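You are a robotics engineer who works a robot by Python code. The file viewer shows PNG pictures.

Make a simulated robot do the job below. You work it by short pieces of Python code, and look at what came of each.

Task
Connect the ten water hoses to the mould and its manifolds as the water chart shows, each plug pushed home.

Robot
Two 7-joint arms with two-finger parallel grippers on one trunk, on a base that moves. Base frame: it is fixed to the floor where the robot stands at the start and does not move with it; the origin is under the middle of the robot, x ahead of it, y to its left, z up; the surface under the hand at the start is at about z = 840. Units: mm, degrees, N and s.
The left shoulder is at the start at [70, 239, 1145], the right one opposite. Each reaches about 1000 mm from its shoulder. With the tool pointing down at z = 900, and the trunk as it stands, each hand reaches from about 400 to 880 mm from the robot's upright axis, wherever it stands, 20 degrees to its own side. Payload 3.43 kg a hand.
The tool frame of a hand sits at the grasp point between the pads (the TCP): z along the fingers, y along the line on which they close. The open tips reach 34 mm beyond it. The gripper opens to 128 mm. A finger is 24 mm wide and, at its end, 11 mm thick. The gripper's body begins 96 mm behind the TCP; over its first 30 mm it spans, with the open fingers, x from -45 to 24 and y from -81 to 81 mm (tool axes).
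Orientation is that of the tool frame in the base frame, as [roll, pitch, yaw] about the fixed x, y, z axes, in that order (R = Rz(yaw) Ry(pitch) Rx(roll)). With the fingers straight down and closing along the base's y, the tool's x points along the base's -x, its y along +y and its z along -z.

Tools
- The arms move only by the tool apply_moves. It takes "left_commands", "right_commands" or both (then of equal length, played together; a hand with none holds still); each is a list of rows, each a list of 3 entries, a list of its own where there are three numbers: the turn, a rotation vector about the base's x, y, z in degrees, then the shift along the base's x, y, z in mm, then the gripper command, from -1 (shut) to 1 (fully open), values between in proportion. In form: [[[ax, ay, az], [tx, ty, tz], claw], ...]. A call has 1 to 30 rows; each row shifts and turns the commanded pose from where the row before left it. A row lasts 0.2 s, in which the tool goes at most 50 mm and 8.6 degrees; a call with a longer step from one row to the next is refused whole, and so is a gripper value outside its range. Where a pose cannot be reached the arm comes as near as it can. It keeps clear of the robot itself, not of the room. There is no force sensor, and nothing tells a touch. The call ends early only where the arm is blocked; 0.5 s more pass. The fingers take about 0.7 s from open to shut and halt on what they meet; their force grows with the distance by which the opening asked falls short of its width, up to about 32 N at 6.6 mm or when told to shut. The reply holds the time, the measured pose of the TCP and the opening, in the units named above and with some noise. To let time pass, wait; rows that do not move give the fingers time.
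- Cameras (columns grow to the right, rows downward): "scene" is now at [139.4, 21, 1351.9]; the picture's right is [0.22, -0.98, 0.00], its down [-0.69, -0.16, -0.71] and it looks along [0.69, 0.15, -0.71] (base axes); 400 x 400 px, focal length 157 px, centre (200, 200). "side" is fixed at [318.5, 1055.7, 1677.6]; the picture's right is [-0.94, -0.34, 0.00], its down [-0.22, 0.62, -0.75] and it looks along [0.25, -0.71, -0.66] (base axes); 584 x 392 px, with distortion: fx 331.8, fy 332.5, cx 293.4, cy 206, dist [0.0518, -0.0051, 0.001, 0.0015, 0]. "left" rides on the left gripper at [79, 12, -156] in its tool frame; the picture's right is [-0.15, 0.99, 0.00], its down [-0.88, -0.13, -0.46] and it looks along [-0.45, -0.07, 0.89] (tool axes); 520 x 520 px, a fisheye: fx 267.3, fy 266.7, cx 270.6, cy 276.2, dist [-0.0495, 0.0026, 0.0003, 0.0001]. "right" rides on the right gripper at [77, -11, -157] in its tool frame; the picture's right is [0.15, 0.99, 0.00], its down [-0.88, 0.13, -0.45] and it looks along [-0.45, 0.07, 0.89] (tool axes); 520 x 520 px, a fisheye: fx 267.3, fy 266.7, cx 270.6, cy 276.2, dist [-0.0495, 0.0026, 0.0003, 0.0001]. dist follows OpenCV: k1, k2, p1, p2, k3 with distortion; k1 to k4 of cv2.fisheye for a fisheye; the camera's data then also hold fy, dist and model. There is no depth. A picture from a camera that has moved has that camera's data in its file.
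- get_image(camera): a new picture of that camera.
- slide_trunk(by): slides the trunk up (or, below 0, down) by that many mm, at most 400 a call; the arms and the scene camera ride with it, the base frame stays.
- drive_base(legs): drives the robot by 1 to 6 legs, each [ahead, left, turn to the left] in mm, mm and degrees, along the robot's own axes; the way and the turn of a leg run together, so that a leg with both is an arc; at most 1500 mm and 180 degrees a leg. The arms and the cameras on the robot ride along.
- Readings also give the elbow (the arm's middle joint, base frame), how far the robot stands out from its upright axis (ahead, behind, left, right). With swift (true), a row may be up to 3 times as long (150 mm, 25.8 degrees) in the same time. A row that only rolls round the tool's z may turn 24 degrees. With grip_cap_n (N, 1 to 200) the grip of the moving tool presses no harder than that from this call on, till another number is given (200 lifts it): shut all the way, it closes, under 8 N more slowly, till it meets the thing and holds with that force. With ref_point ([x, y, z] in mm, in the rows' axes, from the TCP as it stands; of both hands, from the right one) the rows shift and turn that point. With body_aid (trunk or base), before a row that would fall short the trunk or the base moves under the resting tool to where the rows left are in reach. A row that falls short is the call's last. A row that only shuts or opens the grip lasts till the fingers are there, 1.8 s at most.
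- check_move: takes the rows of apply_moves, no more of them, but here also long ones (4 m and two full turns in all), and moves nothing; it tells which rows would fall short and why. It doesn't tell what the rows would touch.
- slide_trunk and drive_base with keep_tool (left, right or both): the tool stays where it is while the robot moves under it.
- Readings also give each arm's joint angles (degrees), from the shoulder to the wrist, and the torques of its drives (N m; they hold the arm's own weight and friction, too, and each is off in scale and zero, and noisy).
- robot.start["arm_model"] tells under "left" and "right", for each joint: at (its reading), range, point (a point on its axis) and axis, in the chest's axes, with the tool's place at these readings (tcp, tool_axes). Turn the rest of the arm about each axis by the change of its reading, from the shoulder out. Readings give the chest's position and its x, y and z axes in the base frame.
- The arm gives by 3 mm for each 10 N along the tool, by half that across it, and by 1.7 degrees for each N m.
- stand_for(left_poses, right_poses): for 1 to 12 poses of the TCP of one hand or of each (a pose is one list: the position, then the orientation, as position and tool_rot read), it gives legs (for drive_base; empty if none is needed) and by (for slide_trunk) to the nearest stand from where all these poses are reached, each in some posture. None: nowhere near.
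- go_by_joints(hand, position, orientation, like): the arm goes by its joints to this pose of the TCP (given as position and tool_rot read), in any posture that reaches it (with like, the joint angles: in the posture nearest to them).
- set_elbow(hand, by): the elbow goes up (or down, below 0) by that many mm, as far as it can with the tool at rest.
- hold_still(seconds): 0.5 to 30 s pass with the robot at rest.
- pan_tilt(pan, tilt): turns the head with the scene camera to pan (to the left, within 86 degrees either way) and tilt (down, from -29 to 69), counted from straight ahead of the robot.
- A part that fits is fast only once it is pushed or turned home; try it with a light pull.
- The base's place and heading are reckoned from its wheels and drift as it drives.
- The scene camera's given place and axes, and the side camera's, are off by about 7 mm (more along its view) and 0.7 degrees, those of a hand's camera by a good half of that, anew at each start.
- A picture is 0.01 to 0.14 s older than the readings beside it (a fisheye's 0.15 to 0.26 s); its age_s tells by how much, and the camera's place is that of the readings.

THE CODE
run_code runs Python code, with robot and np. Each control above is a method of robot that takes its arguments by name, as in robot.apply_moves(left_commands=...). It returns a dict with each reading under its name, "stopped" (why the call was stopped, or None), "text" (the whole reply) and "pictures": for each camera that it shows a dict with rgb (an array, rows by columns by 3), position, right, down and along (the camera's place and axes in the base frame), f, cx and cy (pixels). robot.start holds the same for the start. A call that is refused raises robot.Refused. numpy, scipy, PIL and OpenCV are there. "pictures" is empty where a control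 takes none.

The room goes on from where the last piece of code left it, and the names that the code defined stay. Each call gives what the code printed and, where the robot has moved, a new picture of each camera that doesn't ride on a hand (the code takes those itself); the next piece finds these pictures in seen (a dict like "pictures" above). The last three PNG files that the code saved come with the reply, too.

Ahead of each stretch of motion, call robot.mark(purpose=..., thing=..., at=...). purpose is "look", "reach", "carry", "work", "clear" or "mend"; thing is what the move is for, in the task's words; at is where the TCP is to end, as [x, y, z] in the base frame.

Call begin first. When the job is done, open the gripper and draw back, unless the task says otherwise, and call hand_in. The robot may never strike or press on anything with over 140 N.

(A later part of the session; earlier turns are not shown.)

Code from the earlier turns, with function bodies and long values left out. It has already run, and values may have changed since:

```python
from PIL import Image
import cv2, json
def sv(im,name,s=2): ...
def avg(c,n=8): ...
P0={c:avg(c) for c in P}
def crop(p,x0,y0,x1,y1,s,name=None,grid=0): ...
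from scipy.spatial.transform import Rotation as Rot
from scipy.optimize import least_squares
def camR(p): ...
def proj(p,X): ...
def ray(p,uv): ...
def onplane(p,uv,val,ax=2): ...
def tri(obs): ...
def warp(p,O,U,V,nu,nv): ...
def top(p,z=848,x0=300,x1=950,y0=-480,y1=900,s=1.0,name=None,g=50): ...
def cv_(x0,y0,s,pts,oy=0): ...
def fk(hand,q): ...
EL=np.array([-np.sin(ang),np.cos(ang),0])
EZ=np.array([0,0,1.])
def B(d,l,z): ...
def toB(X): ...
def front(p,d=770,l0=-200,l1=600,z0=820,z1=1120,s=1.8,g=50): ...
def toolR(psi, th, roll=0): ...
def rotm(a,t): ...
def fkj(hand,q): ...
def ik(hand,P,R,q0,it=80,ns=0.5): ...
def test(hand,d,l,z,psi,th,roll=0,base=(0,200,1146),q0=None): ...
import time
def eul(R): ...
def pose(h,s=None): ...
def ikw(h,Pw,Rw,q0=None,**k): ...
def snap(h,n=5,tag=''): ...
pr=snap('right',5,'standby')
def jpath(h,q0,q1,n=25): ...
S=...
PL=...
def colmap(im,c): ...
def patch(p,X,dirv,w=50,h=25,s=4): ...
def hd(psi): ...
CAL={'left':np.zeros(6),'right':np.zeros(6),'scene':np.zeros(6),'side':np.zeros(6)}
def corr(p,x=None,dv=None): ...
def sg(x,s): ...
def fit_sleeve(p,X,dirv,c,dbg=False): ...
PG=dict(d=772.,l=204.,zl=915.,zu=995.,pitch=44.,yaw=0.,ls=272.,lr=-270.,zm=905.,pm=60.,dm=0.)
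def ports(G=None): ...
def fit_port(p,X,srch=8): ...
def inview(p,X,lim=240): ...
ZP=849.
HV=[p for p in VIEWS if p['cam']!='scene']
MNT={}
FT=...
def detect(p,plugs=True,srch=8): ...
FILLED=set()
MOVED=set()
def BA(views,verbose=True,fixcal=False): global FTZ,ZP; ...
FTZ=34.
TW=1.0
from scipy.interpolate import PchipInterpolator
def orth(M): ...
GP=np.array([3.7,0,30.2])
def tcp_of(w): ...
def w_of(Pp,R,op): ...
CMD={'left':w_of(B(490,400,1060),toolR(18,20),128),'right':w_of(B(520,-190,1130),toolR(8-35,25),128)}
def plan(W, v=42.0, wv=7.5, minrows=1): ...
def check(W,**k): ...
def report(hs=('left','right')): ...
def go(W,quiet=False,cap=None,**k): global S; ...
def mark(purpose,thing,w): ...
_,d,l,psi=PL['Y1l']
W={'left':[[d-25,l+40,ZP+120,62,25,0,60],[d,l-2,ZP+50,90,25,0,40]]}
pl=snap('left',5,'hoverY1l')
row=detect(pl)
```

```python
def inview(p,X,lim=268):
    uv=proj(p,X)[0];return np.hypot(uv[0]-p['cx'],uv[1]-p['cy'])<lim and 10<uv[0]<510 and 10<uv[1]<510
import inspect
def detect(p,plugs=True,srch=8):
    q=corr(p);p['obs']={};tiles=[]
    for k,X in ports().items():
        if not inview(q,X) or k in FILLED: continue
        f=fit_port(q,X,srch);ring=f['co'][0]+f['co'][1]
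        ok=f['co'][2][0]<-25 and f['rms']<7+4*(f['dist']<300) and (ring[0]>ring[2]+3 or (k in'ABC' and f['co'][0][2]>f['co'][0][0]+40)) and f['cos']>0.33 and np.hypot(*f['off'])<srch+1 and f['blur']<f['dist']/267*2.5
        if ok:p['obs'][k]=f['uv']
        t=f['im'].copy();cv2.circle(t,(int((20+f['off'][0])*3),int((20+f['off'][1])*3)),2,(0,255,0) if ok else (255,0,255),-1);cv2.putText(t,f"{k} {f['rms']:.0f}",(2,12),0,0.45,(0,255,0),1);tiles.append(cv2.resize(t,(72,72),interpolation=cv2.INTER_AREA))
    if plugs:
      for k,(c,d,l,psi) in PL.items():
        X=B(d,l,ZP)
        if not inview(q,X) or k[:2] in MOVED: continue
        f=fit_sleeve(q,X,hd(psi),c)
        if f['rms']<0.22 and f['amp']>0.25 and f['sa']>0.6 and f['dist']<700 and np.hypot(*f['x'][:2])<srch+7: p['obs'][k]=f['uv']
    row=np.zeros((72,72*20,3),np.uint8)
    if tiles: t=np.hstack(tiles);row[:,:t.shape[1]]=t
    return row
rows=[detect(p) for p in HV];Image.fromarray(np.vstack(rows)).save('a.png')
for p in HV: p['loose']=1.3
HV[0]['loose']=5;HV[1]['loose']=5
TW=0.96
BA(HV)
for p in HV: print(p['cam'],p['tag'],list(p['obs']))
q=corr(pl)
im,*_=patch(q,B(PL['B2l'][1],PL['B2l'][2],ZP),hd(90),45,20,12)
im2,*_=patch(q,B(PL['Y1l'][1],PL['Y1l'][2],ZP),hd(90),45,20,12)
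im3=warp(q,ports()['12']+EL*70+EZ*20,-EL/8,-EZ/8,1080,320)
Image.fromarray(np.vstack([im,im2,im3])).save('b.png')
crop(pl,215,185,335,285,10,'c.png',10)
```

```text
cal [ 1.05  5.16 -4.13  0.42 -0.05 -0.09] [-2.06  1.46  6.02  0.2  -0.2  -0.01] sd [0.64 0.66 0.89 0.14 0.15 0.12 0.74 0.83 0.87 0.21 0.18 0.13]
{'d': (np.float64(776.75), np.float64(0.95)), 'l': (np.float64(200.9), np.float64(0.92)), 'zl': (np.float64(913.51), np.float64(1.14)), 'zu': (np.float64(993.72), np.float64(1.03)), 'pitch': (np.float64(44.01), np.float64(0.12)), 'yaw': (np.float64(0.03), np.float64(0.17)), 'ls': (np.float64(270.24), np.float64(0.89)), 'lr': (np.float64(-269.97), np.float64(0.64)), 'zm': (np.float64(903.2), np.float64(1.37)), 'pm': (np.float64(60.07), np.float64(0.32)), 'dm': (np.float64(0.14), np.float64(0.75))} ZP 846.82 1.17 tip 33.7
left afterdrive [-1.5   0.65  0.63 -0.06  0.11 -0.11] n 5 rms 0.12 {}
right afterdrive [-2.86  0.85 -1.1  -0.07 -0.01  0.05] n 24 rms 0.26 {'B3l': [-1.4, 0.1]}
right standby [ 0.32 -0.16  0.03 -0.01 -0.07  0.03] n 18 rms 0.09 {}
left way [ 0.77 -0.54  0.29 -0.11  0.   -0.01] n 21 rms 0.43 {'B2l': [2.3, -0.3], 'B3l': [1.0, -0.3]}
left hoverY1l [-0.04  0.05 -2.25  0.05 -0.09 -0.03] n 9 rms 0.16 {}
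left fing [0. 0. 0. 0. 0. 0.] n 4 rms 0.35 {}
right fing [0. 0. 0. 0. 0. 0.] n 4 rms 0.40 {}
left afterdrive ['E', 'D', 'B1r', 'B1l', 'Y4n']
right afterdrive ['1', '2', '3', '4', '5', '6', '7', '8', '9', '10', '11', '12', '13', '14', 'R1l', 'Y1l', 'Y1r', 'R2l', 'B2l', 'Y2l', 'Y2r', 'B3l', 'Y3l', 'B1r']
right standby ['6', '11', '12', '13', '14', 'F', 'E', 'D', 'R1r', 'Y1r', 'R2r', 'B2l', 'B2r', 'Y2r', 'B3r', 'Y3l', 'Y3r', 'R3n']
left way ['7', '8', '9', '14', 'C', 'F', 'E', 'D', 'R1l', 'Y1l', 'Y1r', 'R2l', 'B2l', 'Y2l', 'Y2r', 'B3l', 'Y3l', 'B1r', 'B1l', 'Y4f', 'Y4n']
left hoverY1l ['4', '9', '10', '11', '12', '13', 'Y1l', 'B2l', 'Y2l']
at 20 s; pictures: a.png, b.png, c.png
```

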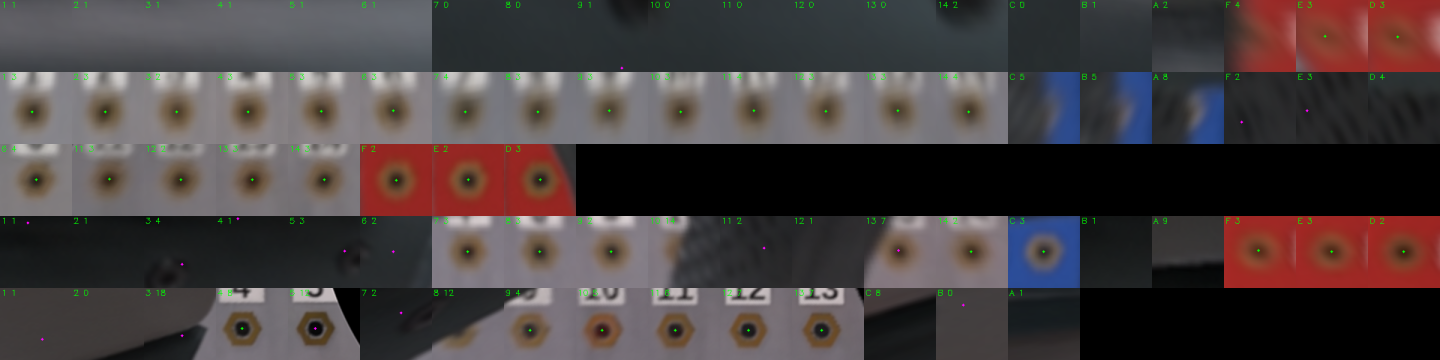

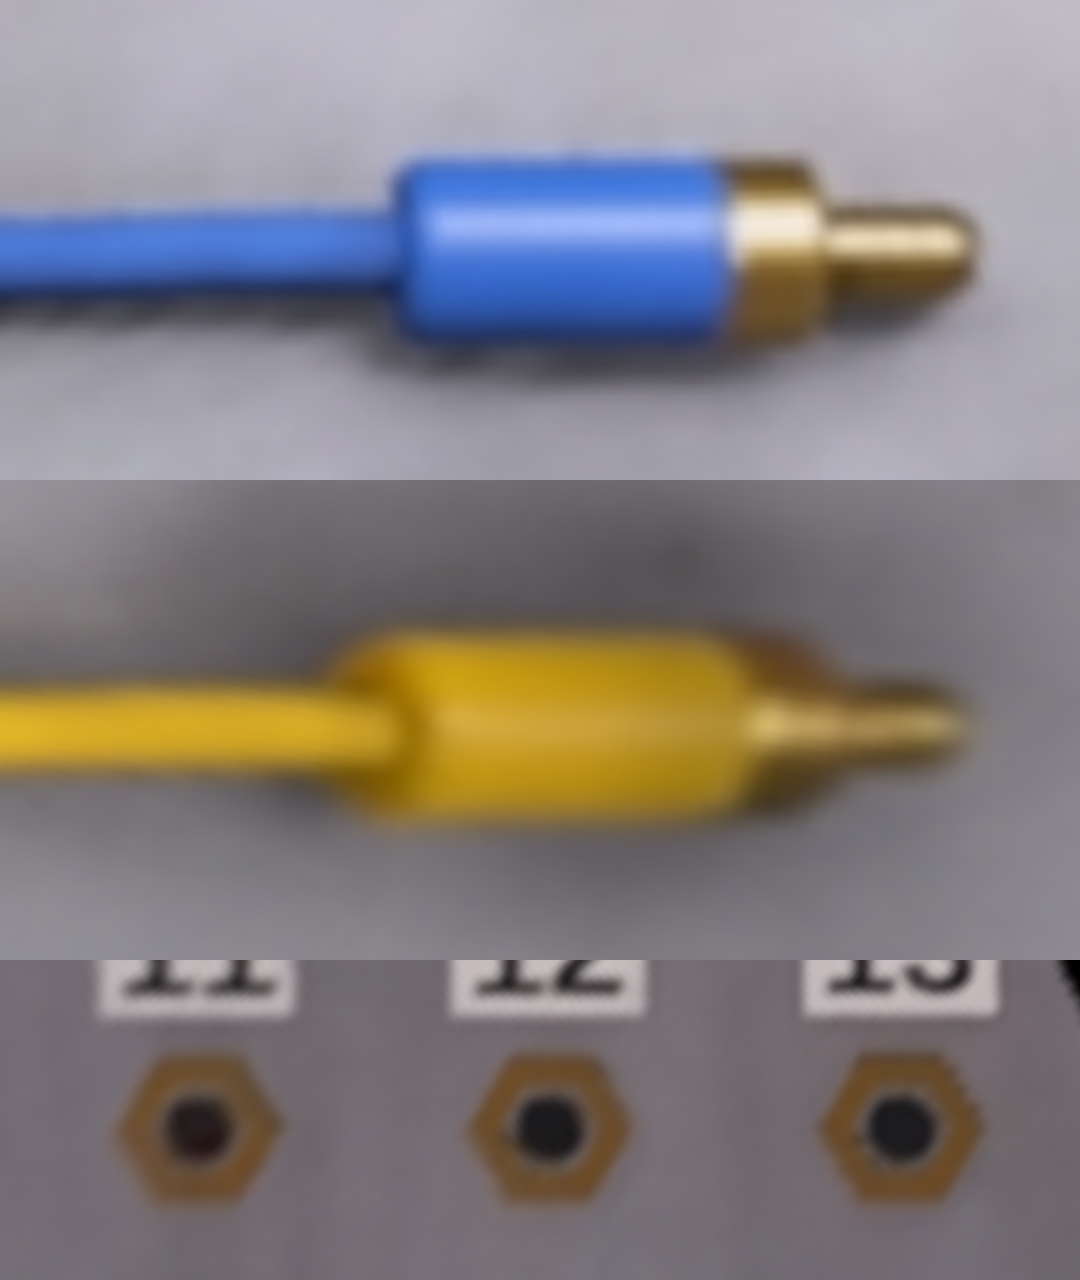

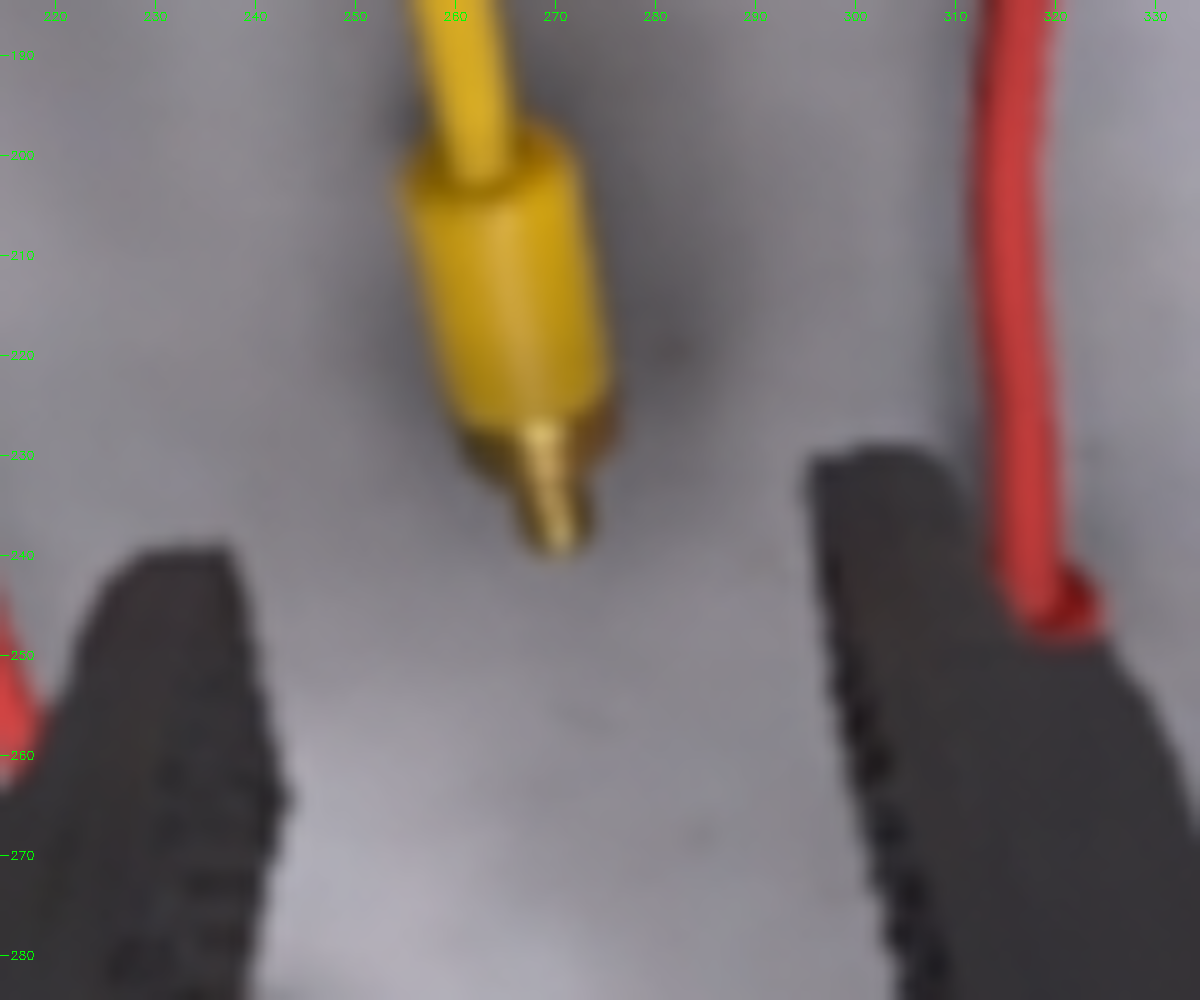

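```python
for i in range(3):
    r=robot.get_image(camera='left');p=r['pictures']['left'];print(r['taken'],r['text'][:200],p['age_s'],p['position'],p['along'])
p2=snap('left',5,'hoverY1l-b');detect(p2)
print(pl['position'],pl['age_s'],{k:(p2['obs'][k]-pl['obs'][k]).round(2).tolist() for k in p2['obs'] if k in pl['obs']})
Pp,Rp=tcp_of(CMD['left']);print('cam by cmd',Pp+Rp@MNT['left']['position']);Pp,Rp=pose('left');print('cam by reading',Pp+Rp@MNT['left']['position'])
```

```text
taken 0.24 [ 608.8  150.7 1031.1] [-0.04  0.78 -0.62]
 taken 0.24 [ 608.8  150.7 1031.1] [-0.04  0.78 -0.62]
 taken 0.24 [ 608.8  150.7 1031.1] [-0.04  0.78 -0.62]
[ 608.8  150.7 1031.1] 0.24 {'4': [0.01, -0.0], '9': [-0.01, 0.0], '10': [0.01, -0.01], '11': [-0.0, 0.0], '12': [0.0, 0.0], '13': [0.0, -0.0], 'Y1l': [0.0, 0.03], 'B2l': [-0.01, -0.06], 'Y2l': [-0.01, -0.05]}
cam by cmd [ 608.78  151.66 1031.88]
cam by reading [ 608.84  151.08 1031.93]
at 20 s; pictures: none, as the robot has not moved
```

```python
S=robot.hold_still(seconds=0.5);report(['left'])
p2=snap('left',5,'hoverY1l-b');detect(p2)
print(pl['position'],p2['position'],p2['age_s'],{k:(p2['obs'][k]-pl['obs'][k]).round(2).tolist() for k in p2['obs'] if k in pl['obs']})
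print(np.degrees(Rot.from_matrix(camR(p2)@camR(pl).T).as_rotvec()))
```

```text
left cmd [635.96 212.4  894.95  90.    25.     0.    40.  ] meas-cmd [-0.35 -1.2  -0.62 -0.12 -0.2   0.18] open 39.9 q [  99.    0. -107.   74.  -84.  100.  -18.]
[ 608.8  150.7 1031.1] [ 608.7  150.7 1031. ] 0.218 {'4': [-0.01, -0.87], '9': [0.36, 0.09], '10': [0.29, -0.07], '11': [0.55, -0.12], '12': [0.69, -0.32], '13': [0.98, -0.24], 'Y1l': [0.2, 0.37], 'B2l': [-0.28, 0.33], 'Y2l': [0.21, 0.58]}
[-0.02  0.03 -0.01]
at 20 s; pictures: scene, side
```

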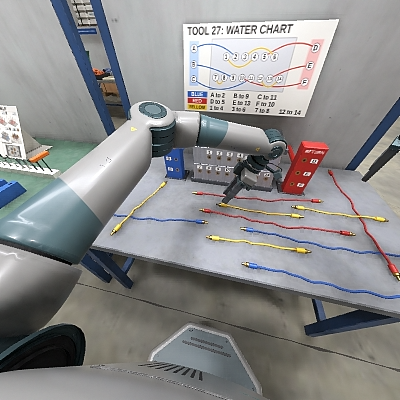

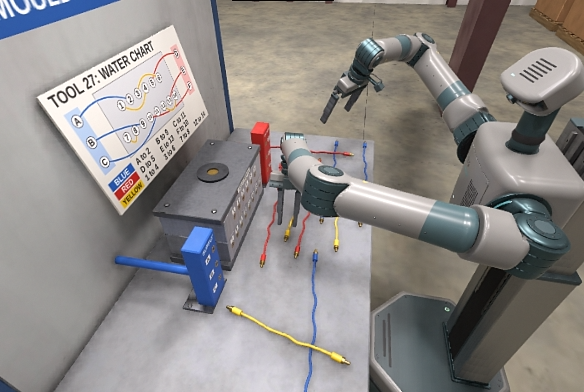

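```python
HV[-1]=p2;p2['loose']=1.3;pl=p2
FT={'left':[((12,-63.9,34),(188.75,247.25)),((-12,-63.9,34),(195.6,271.6)),((12,63.9,34),(347.25,224.25)),((-12,63.9,34),(349.1,251.6)),((12,-19.95,34),(237.7,239.0)),((-12,-19.95,34),(243.3,264.5)),((12,19.95,34),(295.3,230.5))],
'right':[((12,-64.15,34),(188.9,225.75)),((-12,-64.15,34),(188.25,252.9)),((12,64.15,34),(355.6,248.9)),((-12,64.15,34),(348.1,273.9))]}
FX=np.array([34.,0.96,0.,1.0])
def BA(views,verbose=True,fw=0.5):
    global ZP,FX
    gk=list(PG);pk=[k for k in PL if sum(k in p['obs'] for p in views)>=1]
    x0=np.r_[CAL['left'],CAL['right'],[PG[k] for k in gk],ZP,FX,np.array([[PL[k][1],PL[k][2],0] for k in pk]).ravel(),np.zeros(6*len(views))]
    ng=len(gk);n1=12+ng+5;n2=n1+3*len(pk)
    def res(x,det=False):
        c={'left':x[:6],'right':x[6:12]};G=dict(zip(gk,x[12:12+ng]));X=ports(G);zp=x[12+ng];tz,tw,go_,gs=x[13+ng:17+ng];pp=x[n1:n2].reshape(-1,3)
        for k,v in zip(pk,pp): X[k]=B(v[0],v[1],zp+v[2])
        r=[x[:12]/np.tile([3,3,3,.4,.4,.4],2),pp[:,2]/np.array([2 if k in('R3n','Y4n') else .3 for k in pk]),[(tz-34)/0.7,G['dm']/1,(G['pitch']-44)/.05,(G['pm']-60)/.1,(G['zu']-G['zl']-80)/.2,(tw-1)/.1,go_/3,(gs-1)/.05]];D=[]
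        for i,p in enumerate(views):
            dv=x[n2+6*i:n2+6*i+6];q=corr(p,c[p['cam']],dv);ks=[k for k in p['obs'] if k in X]
            r.append(dv/np.array([.5,.5,.5,.1,.1,.1])/p.get('loose',1))
            if ks:
                e=proj(q,[X[k] for k in ks])-np.array([p['obs'][k] for k in ks]);r.append((e/np.array([0.5 if k in PL else 0.25 for k in ks])[:,None]).ravel());D.append((p['cam'],p['tag'],dv,dict(zip(ks,e))))
        for h in FT:
            e=proj(corr(MNT[h],c[h]),[(a[0]*tw,a[1]*gs+np.sign(a[1])*go_,tz) for a,b in FT[h]])-np.array([b for a,b in FT[h]]);r.append(e.ravel()/fw);D.append((h,'fing',np.zeros(6),dict(enumerate(e))))
        return D if det else np.concatenate(r)
    r=least_squares(res,x0,loss='soft_l1',f_scale=1.5,x_scale='jac');x=r.x
    CAL['left']=x[:6].copy();CAL['right']=x[6:12].copy();PG.update(zip(gk,map(float,x[12:12+ng])));ZP=float(x[12+ng]);FX=x[13+ng:17+ng].copy()
    for k,v in zip(pk,x[n1:n2].reshape(-1,3)): PL[k]=(PL[k][0],float(v[0]),float(v[1]),PL[k][3])
    sd=np.sqrt(np.diag(np.linalg.pinv(r.jac.T@r.jac)))
    print('cal',CAL['left'],CAL['right'],'sd',sd[:12]);print(' '.join(f'{k}={PG[k]:.2f}({s:.2f})' for k,s in zip(gk,sd[12:])),'ZP',round(ZP,2),round(sd[12+ng],2),'tip',FX)
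    if verbose:
        for c,t,dv,e in res(x,True): print(c,t,dv,'n',len(e),'rms %.2f'%np.sqrt(np.mean(np.square(list(e.values())))),{k:v.round(1).tolist() for k,v in e.items() if np.abs(v).max()>0.9})
BA(HV)
print(PL['Y1l'])
# finger profile from the start scene picture
pts=np.array([[305,49],[298,72],[290,96],[283,116],[279.5,124],[320,49],[297,105],[287,127]])
print(onplane(P0['scene'],pts[:5],523.4+12,0)-[523.4,-7.7,1254.9]);print(onplane(P0['scene'],pts[5:],523.4-12,0)-[523.4,-7.7,1254.9])
```

```text
cal [ 1.5   6.13 -5.89  0.21  0.04 -0.08] [-1.71  1.36  3.53  0.26 -0.09 -0.02] sd [0.59 0.62 1.34 0.13 0.15 0.12 0.73 0.83 1.37 0.21 0.18 0.12]
d=776.02(0.83) l=200.60(0.84) zl=914.45(1.10) zu=994.51(1.08) pitch=44.01(0.05) yaw=0.02(0.17) ls=270.28(0.70) lr=-269.90(0.45) zm=904.42(1.22) pm=60.01(0.10) dm=-0.12(0.59) ZP 847.94 1.16 tip [34.15  0.95  3.64  0.96]
left afterdrive [-1.46  0.84  0.71  0.03  0.07 -0.15] n 5 rms 0.13 {}
right afterdrive [-3.    0.46  0.11 -0.11 -0.07  0.05] n 24 rms 0.27 {'B3l': [-1.5, 0.1]}
right standby [ 0.16 -0.17  0.3  -0.   -0.02  0.03] n 18 rms 0.10 {}
left way [ 0.61 -0.33  0.59 -0.02 -0.04 -0.05] n 21 rms 0.44 {'B2l': [2.4, -0.2], 'B3l': [1.2, -0.3]}
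left hoverY1l-b [ 0.46  0.45 -1.76  0.03 -0.1   0.01] n 9 rms 0.13 {}
left fing [0. 0. 0. 0. 0. 0.] n 7 rms 0.30 {}
right fing [0. 0. 0. 0. 0. 0.] n 4 rms 0.18 {}
('y', 634.6974132650278, 215.0535629864504, 90)
[[ 12.   -63.13  89.72]
 [ 12.   -64.58  59.63]
 [ 12.   -65.09  22.57]
 [ 12.   -64.92 -13.98]
 [ 12.   -63.41 -30.47]]
[[-12.   -79.18  90.27]
 [-12.   -77.21  13.29]
 [-12.   -74.33 -27.46]]
at 20 s; pictures: none, as the robot has not moved
```

```python
def grip(ops,cap=None,quiet=False):
    global S
    kw={} if cap is None else {'grip_cap_n':cap}
    S=robot.apply_moves(**{h+'_commands':[[[0,0,0],[0,0,0],float(o/64-1)]] for h,o in ops.items()},**kw)
    if S['stopped']: print('STOPPED',S['stopped'])
    for h,o in ops.items(): CMD[h][6]=o
    if not quiet: print('t',S['time']);report(list(ops))
q=corr(pl);f=fit_sleeve(q,B(*PL['Y1l'][1:3],ZP),hd(90),'y')
X=toB(onplane(q,[f['uv'],f['uv2']],ZP));print(X,np.degrees(np.arctan2(*(X[1]-X[0])[[1,0]])))
w=[X[0][0]+0.3,X[0][1]-2+1.0,ZP+0.7,90,25,0,36]
mark('reach','yellow hose, left plug',w)
go({'left':[w]},v=25)
pa=snap('left',3,'down')
grip({'left':0})
pg=snap('left',5,'grip')
Image.fromarray(np.hstack([crop(pa,230,200,310,290,8,None,10),crop(pg,230,200,310,290,8,None,10)])).save('a.png')
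```

```text
[[635.7  214.96 847.94]
 [635.6  234.96 847.94]] 90.26653176110055
t 21.5 rows 4
left cmd [636.   213.96 848.64  90.    25.     0.    36.  ] meas-cmd [-1.05 -0.6  -1.29 -0.07 -0.1   0.27] open 37.2 q [  96.   -0. -108.   74.  -87.   98.  -18.]
t 22.1
left cmd [636.   213.96 848.64  90.    25.     0.     0.  ] meas-cmd [-1.04 -0.67 -1.46 -0.08  0.1  -0.18] open 14.5 q [  96.   -0. -109.   74.  -87.   98.  -17.]
at 22 s; pictures: scene, side, a.png
```

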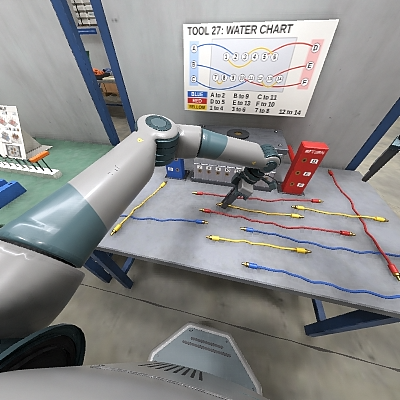

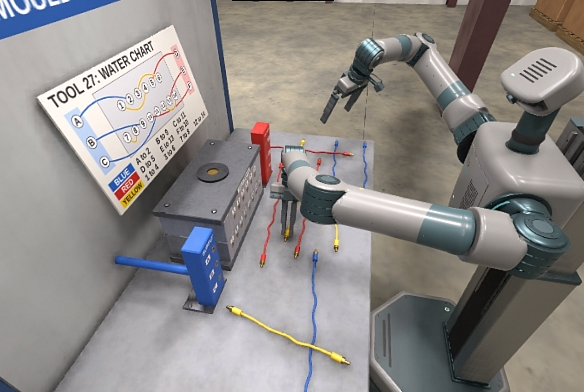

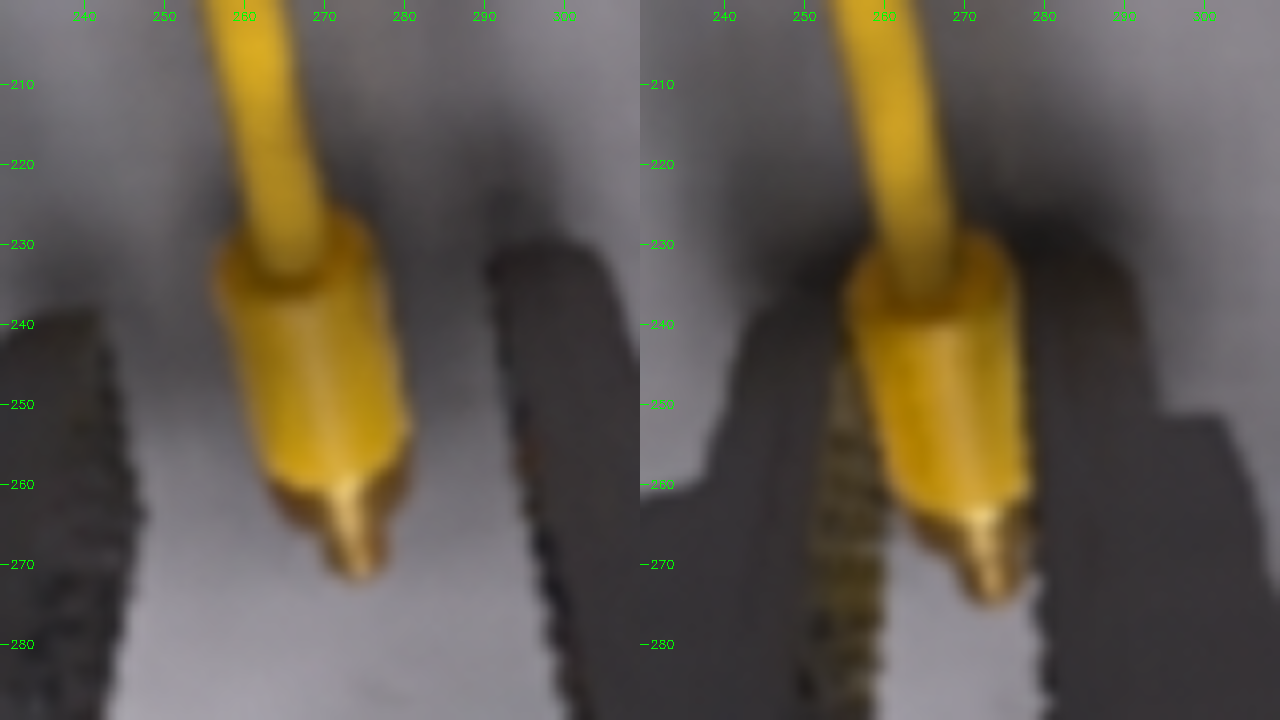

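```python
TH=25.
def plug_axes(pitch=0,yaw=0,th=None):
    t=np.radians((TH if th is None else th)+pitch);a=np.array([-np.cos(t),0,np.sin(t)]);n=np.array([-np.sin(t),0,-np.cos(t)]);y=np.array([0,1.,0])
    a2=a*np.cos(np.radians(yaw))+y*np.sin(np.radians(yaw));return a2,np.cross(n,a2),n
def plug_frame(ih):
    # ih=(s,y,h,pitch,yaw): sleeve centre relative to the grip point (along plug, left, up); + pitch = tip down
    a0,y0,n0=plug_axes();a,y,n=plug_axes(ih[3],ih[4]);return GP+a0*ih[0]+y0*ih[1]+n0*ih[2],a,y,n
def outline(cam,C,a,y,n):
    t=np.linspace(0,2*np.pi,49)[:,None];L=[]
    for s_,r in((-13,8),(13,8),(21,8)): L.append(proj(cam,C+a*s_+r*(np.cos(t)*y+np.sin(t)*n)))
    T=C+a*31;los=T-cam['position'];los/=np.linalg.norm(los);u=np.cross(los,y);u/=np.linalg.norm(u);v=np.cross(los,u)
    L.append(proj(cam,T+4*(np.cos(t)*u+np.sin(t)*v)));return L
def draw(o,L,x0,y0,s,col=(0,255,0)):
    for l in L:
        for pt in l[::2]: cv2.circle(o,(int(round((pt[0]-x0+.5)*s-.5)),int(round((pt[1]-y0+.5)*s-.5))),1,col,-1)
def show_ih(p,ih,box=(235,215,305,305),s=8,extra=None,gain=1.3):
    h=p['cam'];cam=corr(MNT[h]);o=np.clip(crop(p,*box,s).astype(float)*gain,0,255).astype(np.uint8)
    draw(o,outline(cam,*plug_frame(ih)),box[0],box[1],s)
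    if extra is not None: draw(o,extra,box[0],box[1],s,(255,0,255))
    return o
def ray_plug(o,D,C,a):
    # labels: 0 none,1 sleeve,2 rear face,3 collar,4 nipple ; normals
    oc=o-C;oa=oc@a;op=oc-oa*a;Da=D@a;Dp=D-Da[:,None]*a;A=(Dp*Dp).sum(1);Bq=Dp@op
    best=np.full(len(D),1e9);lab=np.zeros(len(D),int);N=np.zeros_like(D)
    def put(t,ok,l,nr):
        ok=ok&(t<best);best[ok]=t[ok];lab[ok]=l;N[ok]=nr[ok]
    for r,s0,s1,l in((8,-13,13,1),(8,13,21,3),(4,21,31,4)):
        disc=Bq*Bq-A*(op@op-r*r);t=(-Bq-np.sqrt(np.maximum(disc,0)))/A;s_=oa+t*Da
        put(t,(disc>0)&(s_>=s0)&(s_<=s1),l,(op+t[:,None]*Dp)/r)
    t=(-13-oa)/Da;put(t,np.linalg.norm(op+t[:,None]*Dp,axis=1)<8,2,np.tile(-a,(len(D),1)))
    os_=oc-31*a;b=D@os_;disc=b*b-(os_@os_-16);t=-b-np.sqrt(np.maximum(disc,0));put(t,disc>0,4,(os_+t[:,None]*D)/4)
    return lab,N,best
def fit_ih(p,ih0,free=(0,1),part='all',pri=None):
    h=p['cam'];cam=corr(MNT[h]);x0,y0,x1,y1=245,215,300,295;ss=3
    uu,vv=np.meshgrid((np.arange((x1-x0)*ss)+.5)/ss-.5+x0,(np.arange((y1-y0)*ss)+.5)/ss-.5+y0)
    D=ray(cam,np.c_[uu.ravel(),vv.ravel()]);sh=uu.shape;img=p['rgb'][y0:y1,x0:x1].astype(float)
    def down(m): return cv2.GaussianBlur(cv2.resize(m.reshape(sh).astype(np.float32),(x1-x0,y1-y0),interpolation=cv2.INTER_AREA),(0,0),0.9)
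    gu,gv=np.meshgrid(np.linspace(-1,1,x1-x0),np.linspace(-1,1,y1-y0))
    ih=np.array(ih0,float)
    for outer in range(2):
        C,a,y,n=plug_frame(ih);lab,N,t=ray_plug(cam['position'],D,C,a)
        sil=down(lab>0)>0.5;m=cv2.dilate(sil.astype(np.uint8),cv2.getStructuringElement(cv2.MORPH_ELLIPSE,(7,7)))>0
        # drop the hose and the finger sides beside the tip
        hose=np.zeros(m.shape,np.uint8);e=proj(cam,[C-12*a,C-40*a])-[x0,y0];cv2.line(hose,tuple(e[0].round().astype(int)),tuple(e[1].round().astype(int)),1,14);m&=hose==0
        Y=img[m]
        def cost(v):
            z=ih.copy();z[list(free)]=v;C,a,y,n=plug_frame(z);lab,N,t=ray_plug(cam['position'],D,C,a)
            ny=N@y;ty=(8.3*np.sign(D[:,1]*(-cam['position'][0])/D[:,0]+cam['position'][1])-cam['position'][1])
            fing=np.zeros(len(D),bool)
            for tz in np.linspace(-10,34,12):
                X=cam['position']+D*((tz-cam['position'][2])/D[:,2])[:,None];fing|=(abs(X[:,0])<12)&(abs(X[:,1]-z[1])>8)
            b0=down((lab==0)&~fing);F=[b0,b0*gv,b0*gv*gv,b0*gu,down((lab==0)&fing)]
            for l in(1,3,4): k=lab==l;F+=[down(k),down(k*ny),down(k*ny*ny),down(k*np.exp(-(ny/.3)**2))]
            F+=[down(lab==2),down(lab==1)*gv]
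            A=np.stack([f[m] for f in F],1);r=A@np.linalg.lstsq(A,Y,rcond=None)[0]-Y
            return np.mean(np.sqrt(r*r+36))
        from scipy.optimize import minimize
        v0=ih[list(free)];st=np.array([1.5,.8,1,2,2])[list(free)]*(1 if outer==0 else .4)
        r=minimize(cost,v0,method='Nelder-Mead',options=dict(initial_simplex=np.vstack([v0,v0+np.diag(st)]),xatol=.05,fatol=.003,maxfev=120))
        ih[list(free)]=r.x
    return ih,r.fun
t0=time.time()
wm=w_of(*pose('left'),0);ih=np.array([2,0,ZP-wm[2],0,0])
a,c=fit_ih(pg,ih);print(a,c,time.time()-t0)
b,c=fit_ih(pg,a,free=(0,1,3,4));print(b,c,time.time()-t0)
Image.fromarray(np.hstack([show_ih(pg,a),show_ih(pg,b)])).save('a.png')
IH={'left':a}
```

```text
[-1.27  0.18  0.76  0.    0.  ] 12.05510095473595 3.511892080307007
[-1.01 -0.11  0.76 -0.72  2.1 ] 11.813611290748518 8.783013820648193
at 22 s; pictures: a.png
```

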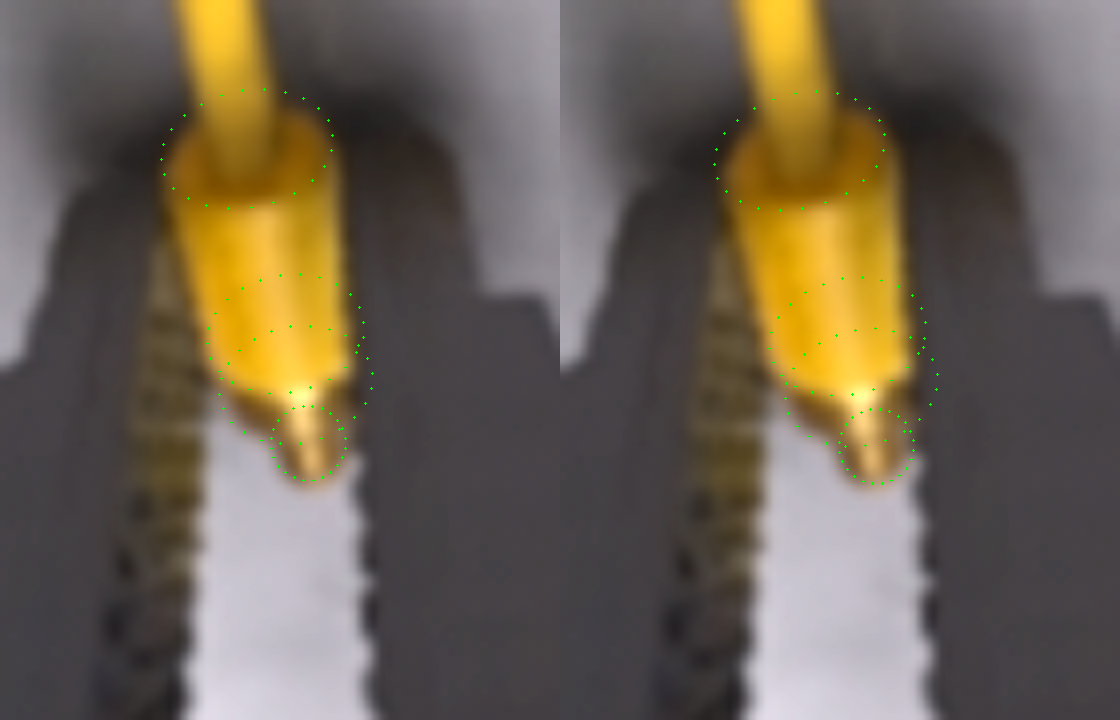

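```python
def go(W,quiet=False,cap=None,rest=0,**k):
    global S
    o=plan(W,**k);kw={} if cap is None else {'grip_cap_n':cap}
    R={h:o[h][0]+[[[0,0,0],[0,0,0],o[h][0][-1][2]]]*rest for h in o};N=len(list(R.values())[0])
    for a in range(0,N,30):
        S=robot.apply_moves(**{h+'_commands':R[h][a:a+30] for h in o},**kw)
        if S['stopped']:
            print('STOPPED',S['stopped']);print(S['text'])
            for h in o:
                op=o[h][1][-1][6];w=w_of(*pose(h),op);w[3]+=360*np.round((CMD[h][3]-w[3])/360);CMD[h]=w
            raise RuntimeError('stopped')
    for h in o: CMD[h]=o[h][1][-1].copy()
    if not quiet: print('t',S['time'],'rows',N);report(list(o))
MOVED.add('Y1');IH['left'][0]=-0.8
pt=toB(ports()['12']);print(pt)
wp=[pt[0]-35-IH['left'][0]-6,pt[1],pt[2]-IH['left'][2]+0.8,0,25,0,0]
W={'left':[[640,208,885,84,25,0,0],[690,160,920,35,25,0,0],wp]}
r=check(W)
if 'every row' in r['text']:
    mark('carry','yellow hose, plug to port 12',wp);go(W,rest=1)
    pp=snap('left',5,'pre12');HV.append(pp);pp['loose']=1.3
    row=detect(pp);print(list(pp['obs']))
    sv(pp['rgb'],'a.png',2);Image.fromarray(row).save('b.png');Image.fromarray(show_ih(pp,IH['left'])).save('c.png')
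```

```text
[776.04 134.59 914.45]
14 rows: every row is in reach
t 25.4 rows 15
left cmd [735.84 134.59 914.49   0.    25.     0.     0.  ] meas-cmd [-1.09 -0.55 -0.32  0.09  0.   -0.45] open 14.6 q [ 100.    5. -104.   81. -103.   72. -100.]
['1', '7', '8', '9', '10', '11', '14', 'F', 'E', 'R1l', 'Y3l']
at 25 s; pictures: scene, side, a.png, b.png, c.png
```

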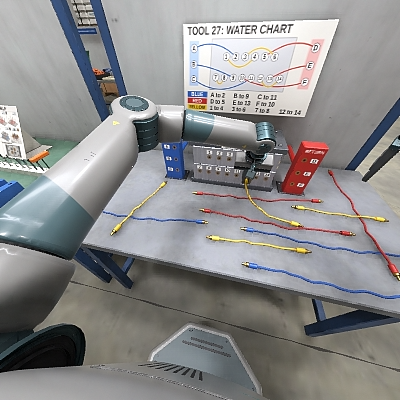

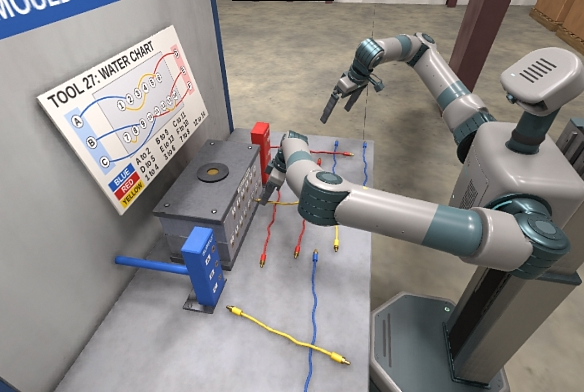

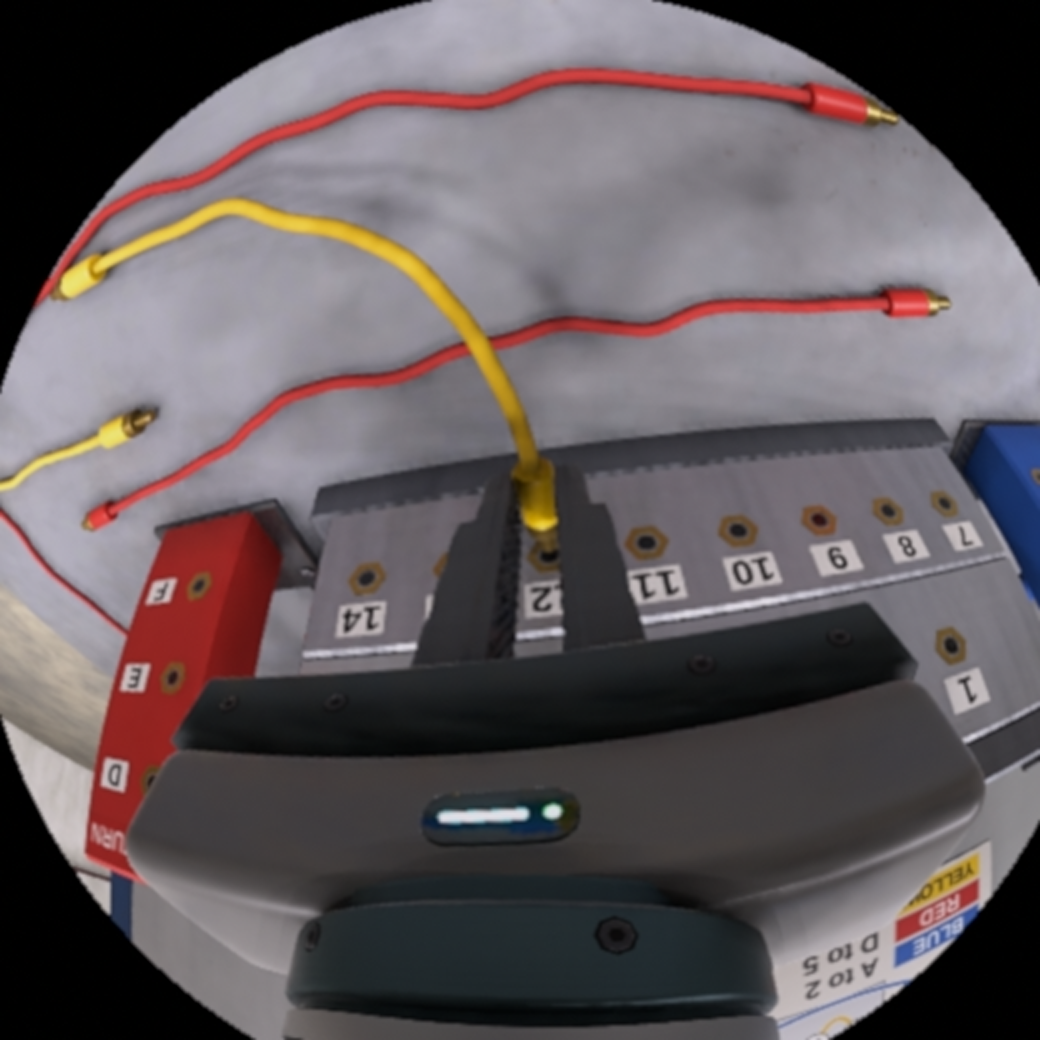

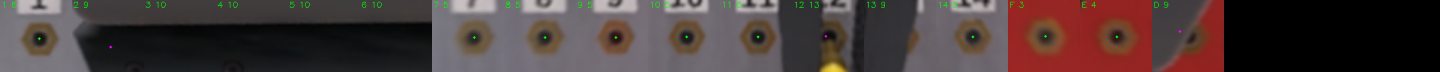

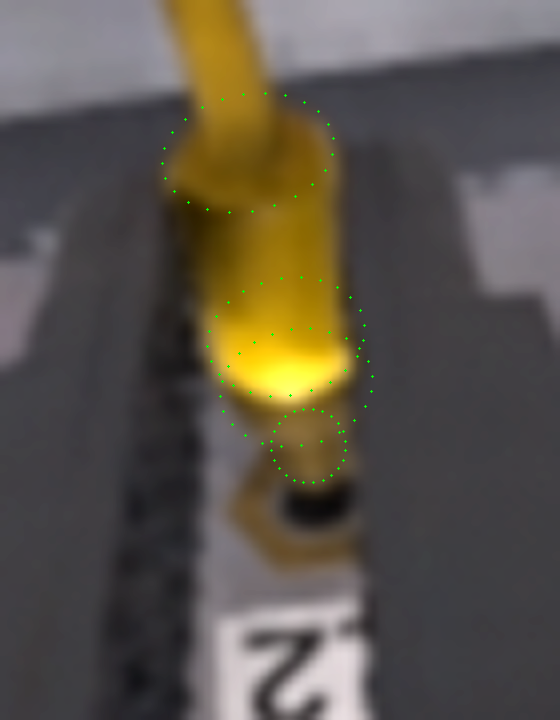

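```python
BA(HV)
def pnp(p):
    X=ports();ks=[k for k in p['obs'] if k in X]
    def res(dv): return np.r_[((proj(corr(p,None,dv),[X[k] for k in ks])-np.array([p['obs'][k] for k in ks]))/0.25).ravel(),dv/np.array([1.5,1.5,1.5,.2,.2,.2])]
    r=least_squares(res,np.zeros(6),loss='soft_l1',f_scale=1.5);return corr(p,None,r.x),r.x,np.sqrt(np.mean(r.fun[:-6]**2))*.25,ks
def toolpose(q,h):
    m=corr(MNT[h]);R=camR(q).T@camR(m);return q['position']-R@m['position'],R
def tip_err(p,port,ih):
    q,dv,rms,ks=pnp(p);h=p['cam'];Pp,R=toolpose(q,h);C,a,y,n=plug_frame(ih)
    T=toB(Pp+R@(C+35*a));aw=toB(R@a);e=T-toB(ports()[port])
    wv=w_of(Pp,R,0);wm=w_of(*pose(h),0)
    print(f'{h} {port}: tip-port (d,l,z)',e,'plug yaw %.1f pitch-up %.1f'%(np.degrees(np.arctan2(aw[1],aw[0])),np.degrees(np.arcsin(aw[2]))),'n',len(ks),'rms %.2f'%rms,'vis-reading',(wv-wm)[:6])
    return e,q
e,q=tip_err(pp,'12',IH['left'])
print(fit_ih(pp,IH['left']))
top(corr(snap('scene',4)),z=848,x0=400,x1=850,y0=-300,y1=550,s=1.5,name='a.png')
pr=snap('right',4,'st2');sv(pr['rgb'],'b.png',2)
```

```text
cal [ 1.    6.39 -6.83  0.17 -0.09 -0.13] [-1.49  1.41  3.08  0.26 -0.03 -0.02] sd [0.49 0.57 1.04 0.12 0.13 0.11 0.72 0.82 1.22 0.21 0.18 0.12]
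d=776.38(0.71) l=200.44(0.62) zl=914.13(0.93) zu=994.22(0.91) pitch=44.01(0.04) yaw=-0.01(0.16) ls=270.64(0.67) lr=-270.01(0.41) zm=904.30(1.02) pm=60.02(0.09) dm=-0.33(0.48) ZP 847.92 1.04 tip [34.15  0.95  3.7   0.96]
left afterdrive [-1.49  0.86  0.34  0.04  0.12 -0.12] n 5 rms 0.14 {}
right afterdrive [-3.33  0.64  0.56 -0.12 -0.13  0.03] n 24 rms 0.27 {'B3l': [-1.6, 0.0]}
right standby [ 0.15 -0.21  0.47 -0.   -0.    0.03] n 18 rms 0.12 {}
left way [ 0.59 -0.33  0.88 -0.01  0.01 -0.02] n 21 rms 0.47 {'B2l': [2.5, -0.2], 'B3l': [1.3, -0.3]}
left hoverY1l-b [ 0.41  0.2  -0.96  0.04 -0.05 -0.02] n 9 rms 0.14 {}
left pre12 [ 0.06  0.24 -0.54 -0.02 -0.14 -0.02] n 11 rms 0.11 {}
left fing [0. 0. 0. 0. 0. 0.] n 7 rms 0.33 {3: [-0.7, -0.9]}
right fing [0. 0. 0. 0. 0. 0.] n 4 rms 0.20 {}
left 12: tip-port (d,l,z) [-6.54  0.38  0.57] plug yaw 0.1 pitch-up -0.1 n 9 rms 0.07 vis-reading [ 0.86  0.51 -0.2   0.02 -0.05  0.15]
(array([ 0.24, -0.33,  0.76,  0.  ,  0.  ]), np.float64(12.898499465529577))
at 25 s; pictures: a.png, b.png
```

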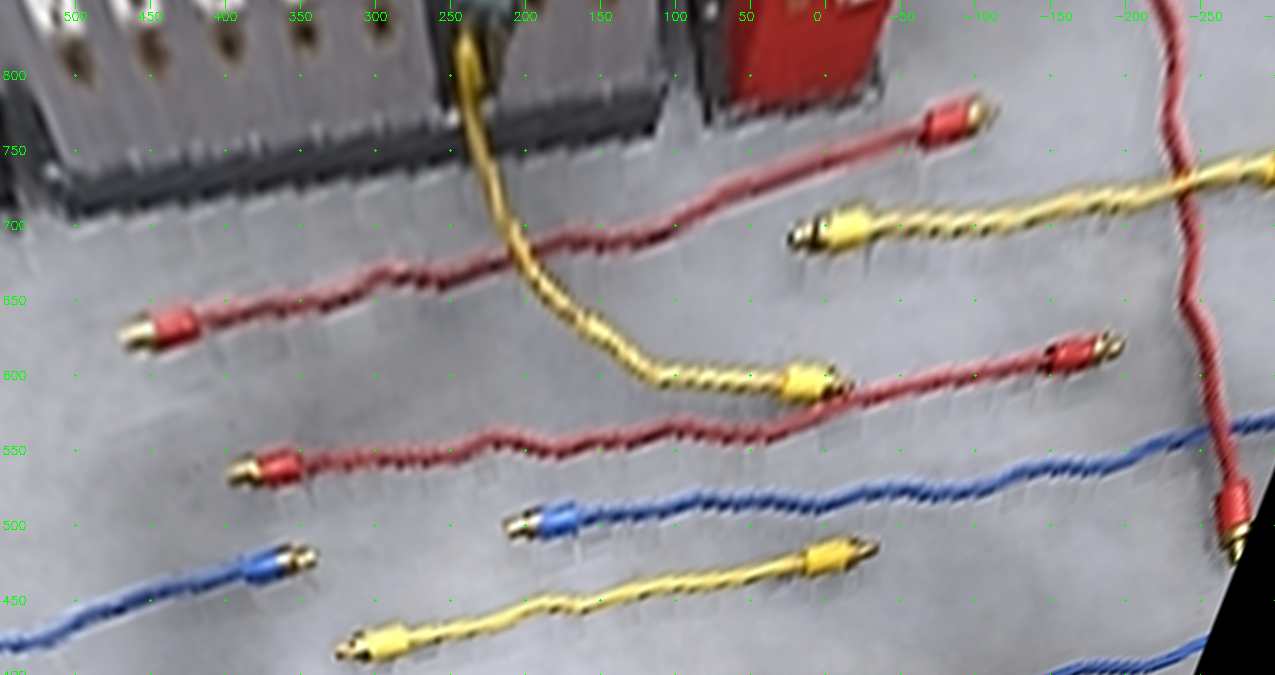

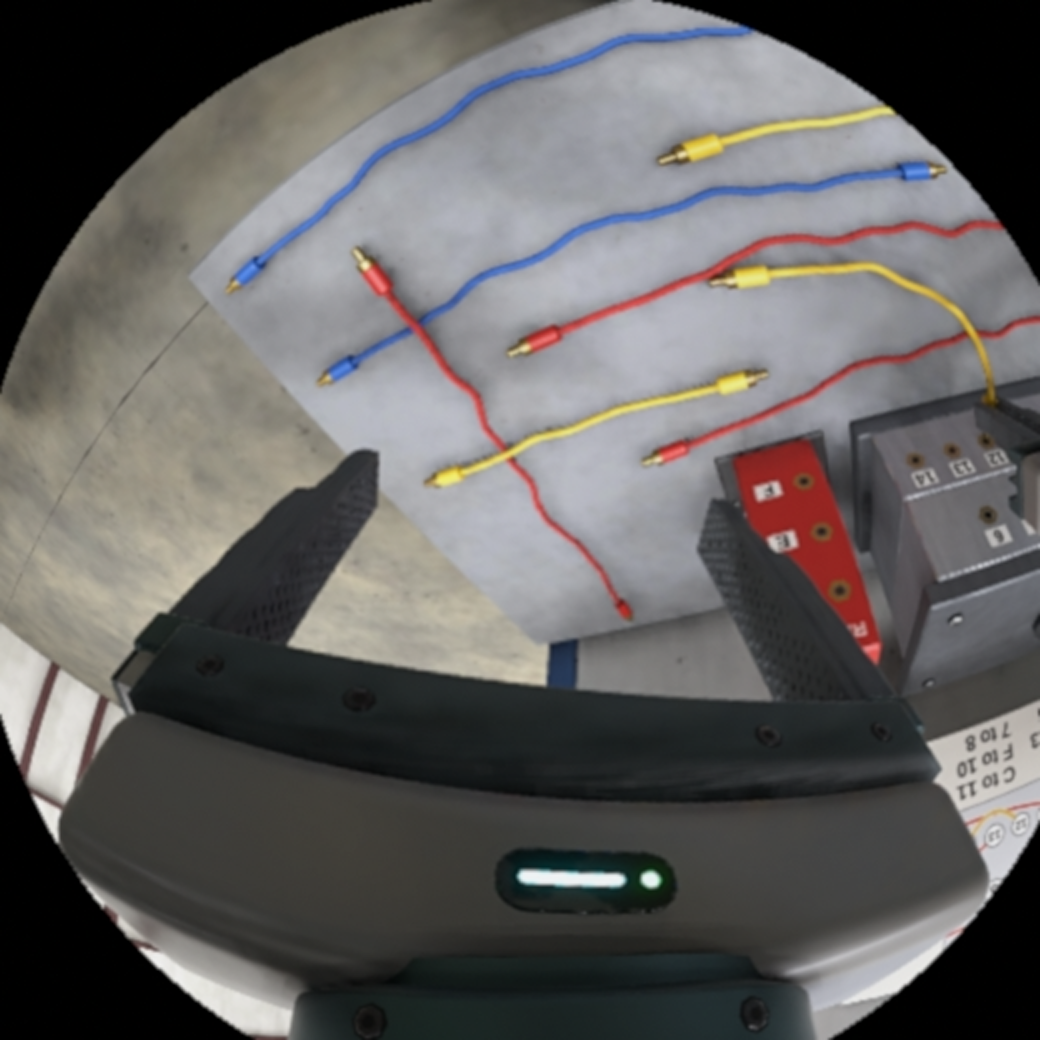

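```python
def force(h,S0,S1):
    q=np.array(S1[h+'_joint angles']);p,r,pts,J=fkj(h,q);J=J.copy();J[:3]*=0.3
    dt=np.array(S1[h+'_joint torques'])-np.array(S0[h+'_joint torques']);wt=np.array([.3,.3,.4,.5,2,2,2])
    F=np.linalg.lstsq(J[:3].T*wt[:,None],dt*wt,rcond=None)[0];return toB(np.array(S1['chest axes']).T@F),dt
def view_in(h,port,tag):
    p=snap(h,3,tag);detect(p,plugs=False);p['obs'].pop(port,None);e,q=tip_err(p,port,IH[h]);return p,e
S0=S;ims=[]
w=CMD['left'].copy();w[1]-=0.3;w[2]-=0.5;w[0]+=13
mark('work','yellow hose, plug into port 12',w+[8,0,0,0,0,0,0])
go({'left':[w]},v=6,rest=1);print(force('left',S0,S));p,e=view_in('left','12','in1');ims.append(show_ih(p,IH['left']))
if e[0]>4.5:
    w=CMD['left'].copy();w[0]+=7.5
    go({'left':[w]},v=4,rest=1);print(force('left',S0,S));p,e=view_in('left','12','in2');ims.append(show_ih(p,IH['left']))
Image.fromarray(np.hstack(ims)).save('a.png')
```

```text
t 26.6 rows 5
left cmd [748.84 134.29 913.99   0.    25.     0.     0.  ] meas-cmd [-1.51 -0.72  1.9   0.32  0.1  -0.18] open 14.6 q [ 100.    5. -104.   78. -102.   72. -102.]
(array([ 4.  , -1.87, -3.63]), array([-0.89,  0.19, -1.54, -0.12, -0.39, -0.57, -0.03]))
left 12: tip-port (d,l,z) [ 3.01 -0.38  1.71] plug yaw 0.1 pitch-up 0.0 n 10 rms 0.11 vis-reading [-2.16  0.24 -0.83 -0.24 -0.06 -0.11]
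at 27 s; pictures: scene, side, a.png
```

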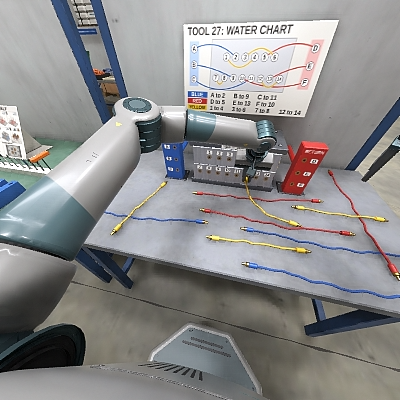

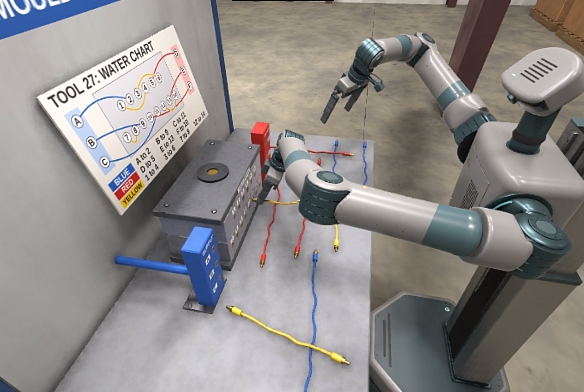

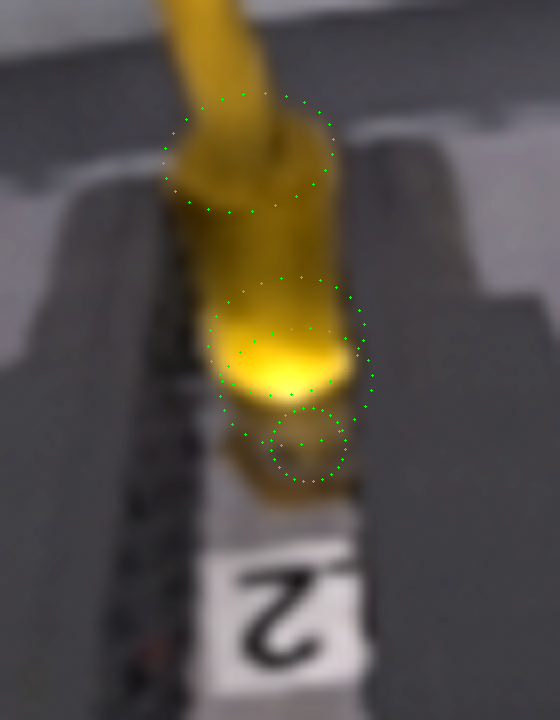

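```python
S=robot.hold_still(seconds=0.5);report(['left']);print(force('left',S0,S))
p,e=view_in('left','12','in1b');Image.fromarray(np.hstack([ims[0],show_ih(p,IH['left'])])).save('a.png')
```

```text
left cmd [748.84 134.29 913.99   0.    25.     0.     0.  ] meas-cmd [-1.51 -0.72  1.9   0.32  0.1  -0.18] open 14.6 q [ 100.    5. -104.   78. -102.   72. -102.]
(array([ 3.96, -2.13, -3.56]), array([-1.12,  0.38, -1.06, -0.39, -0.33, -0.64, -0.07]))
left 12: tip-port (d,l,z) [ 5.45 -0.34  1.73] plug yaw 0.1 pitch-up 0.1 n 10 rms 0.09 vis-reading [ 0.28  0.27 -0.86 -0.21  0.02 -0.14]
at 28 s; pictures: scene, side, a.png
```

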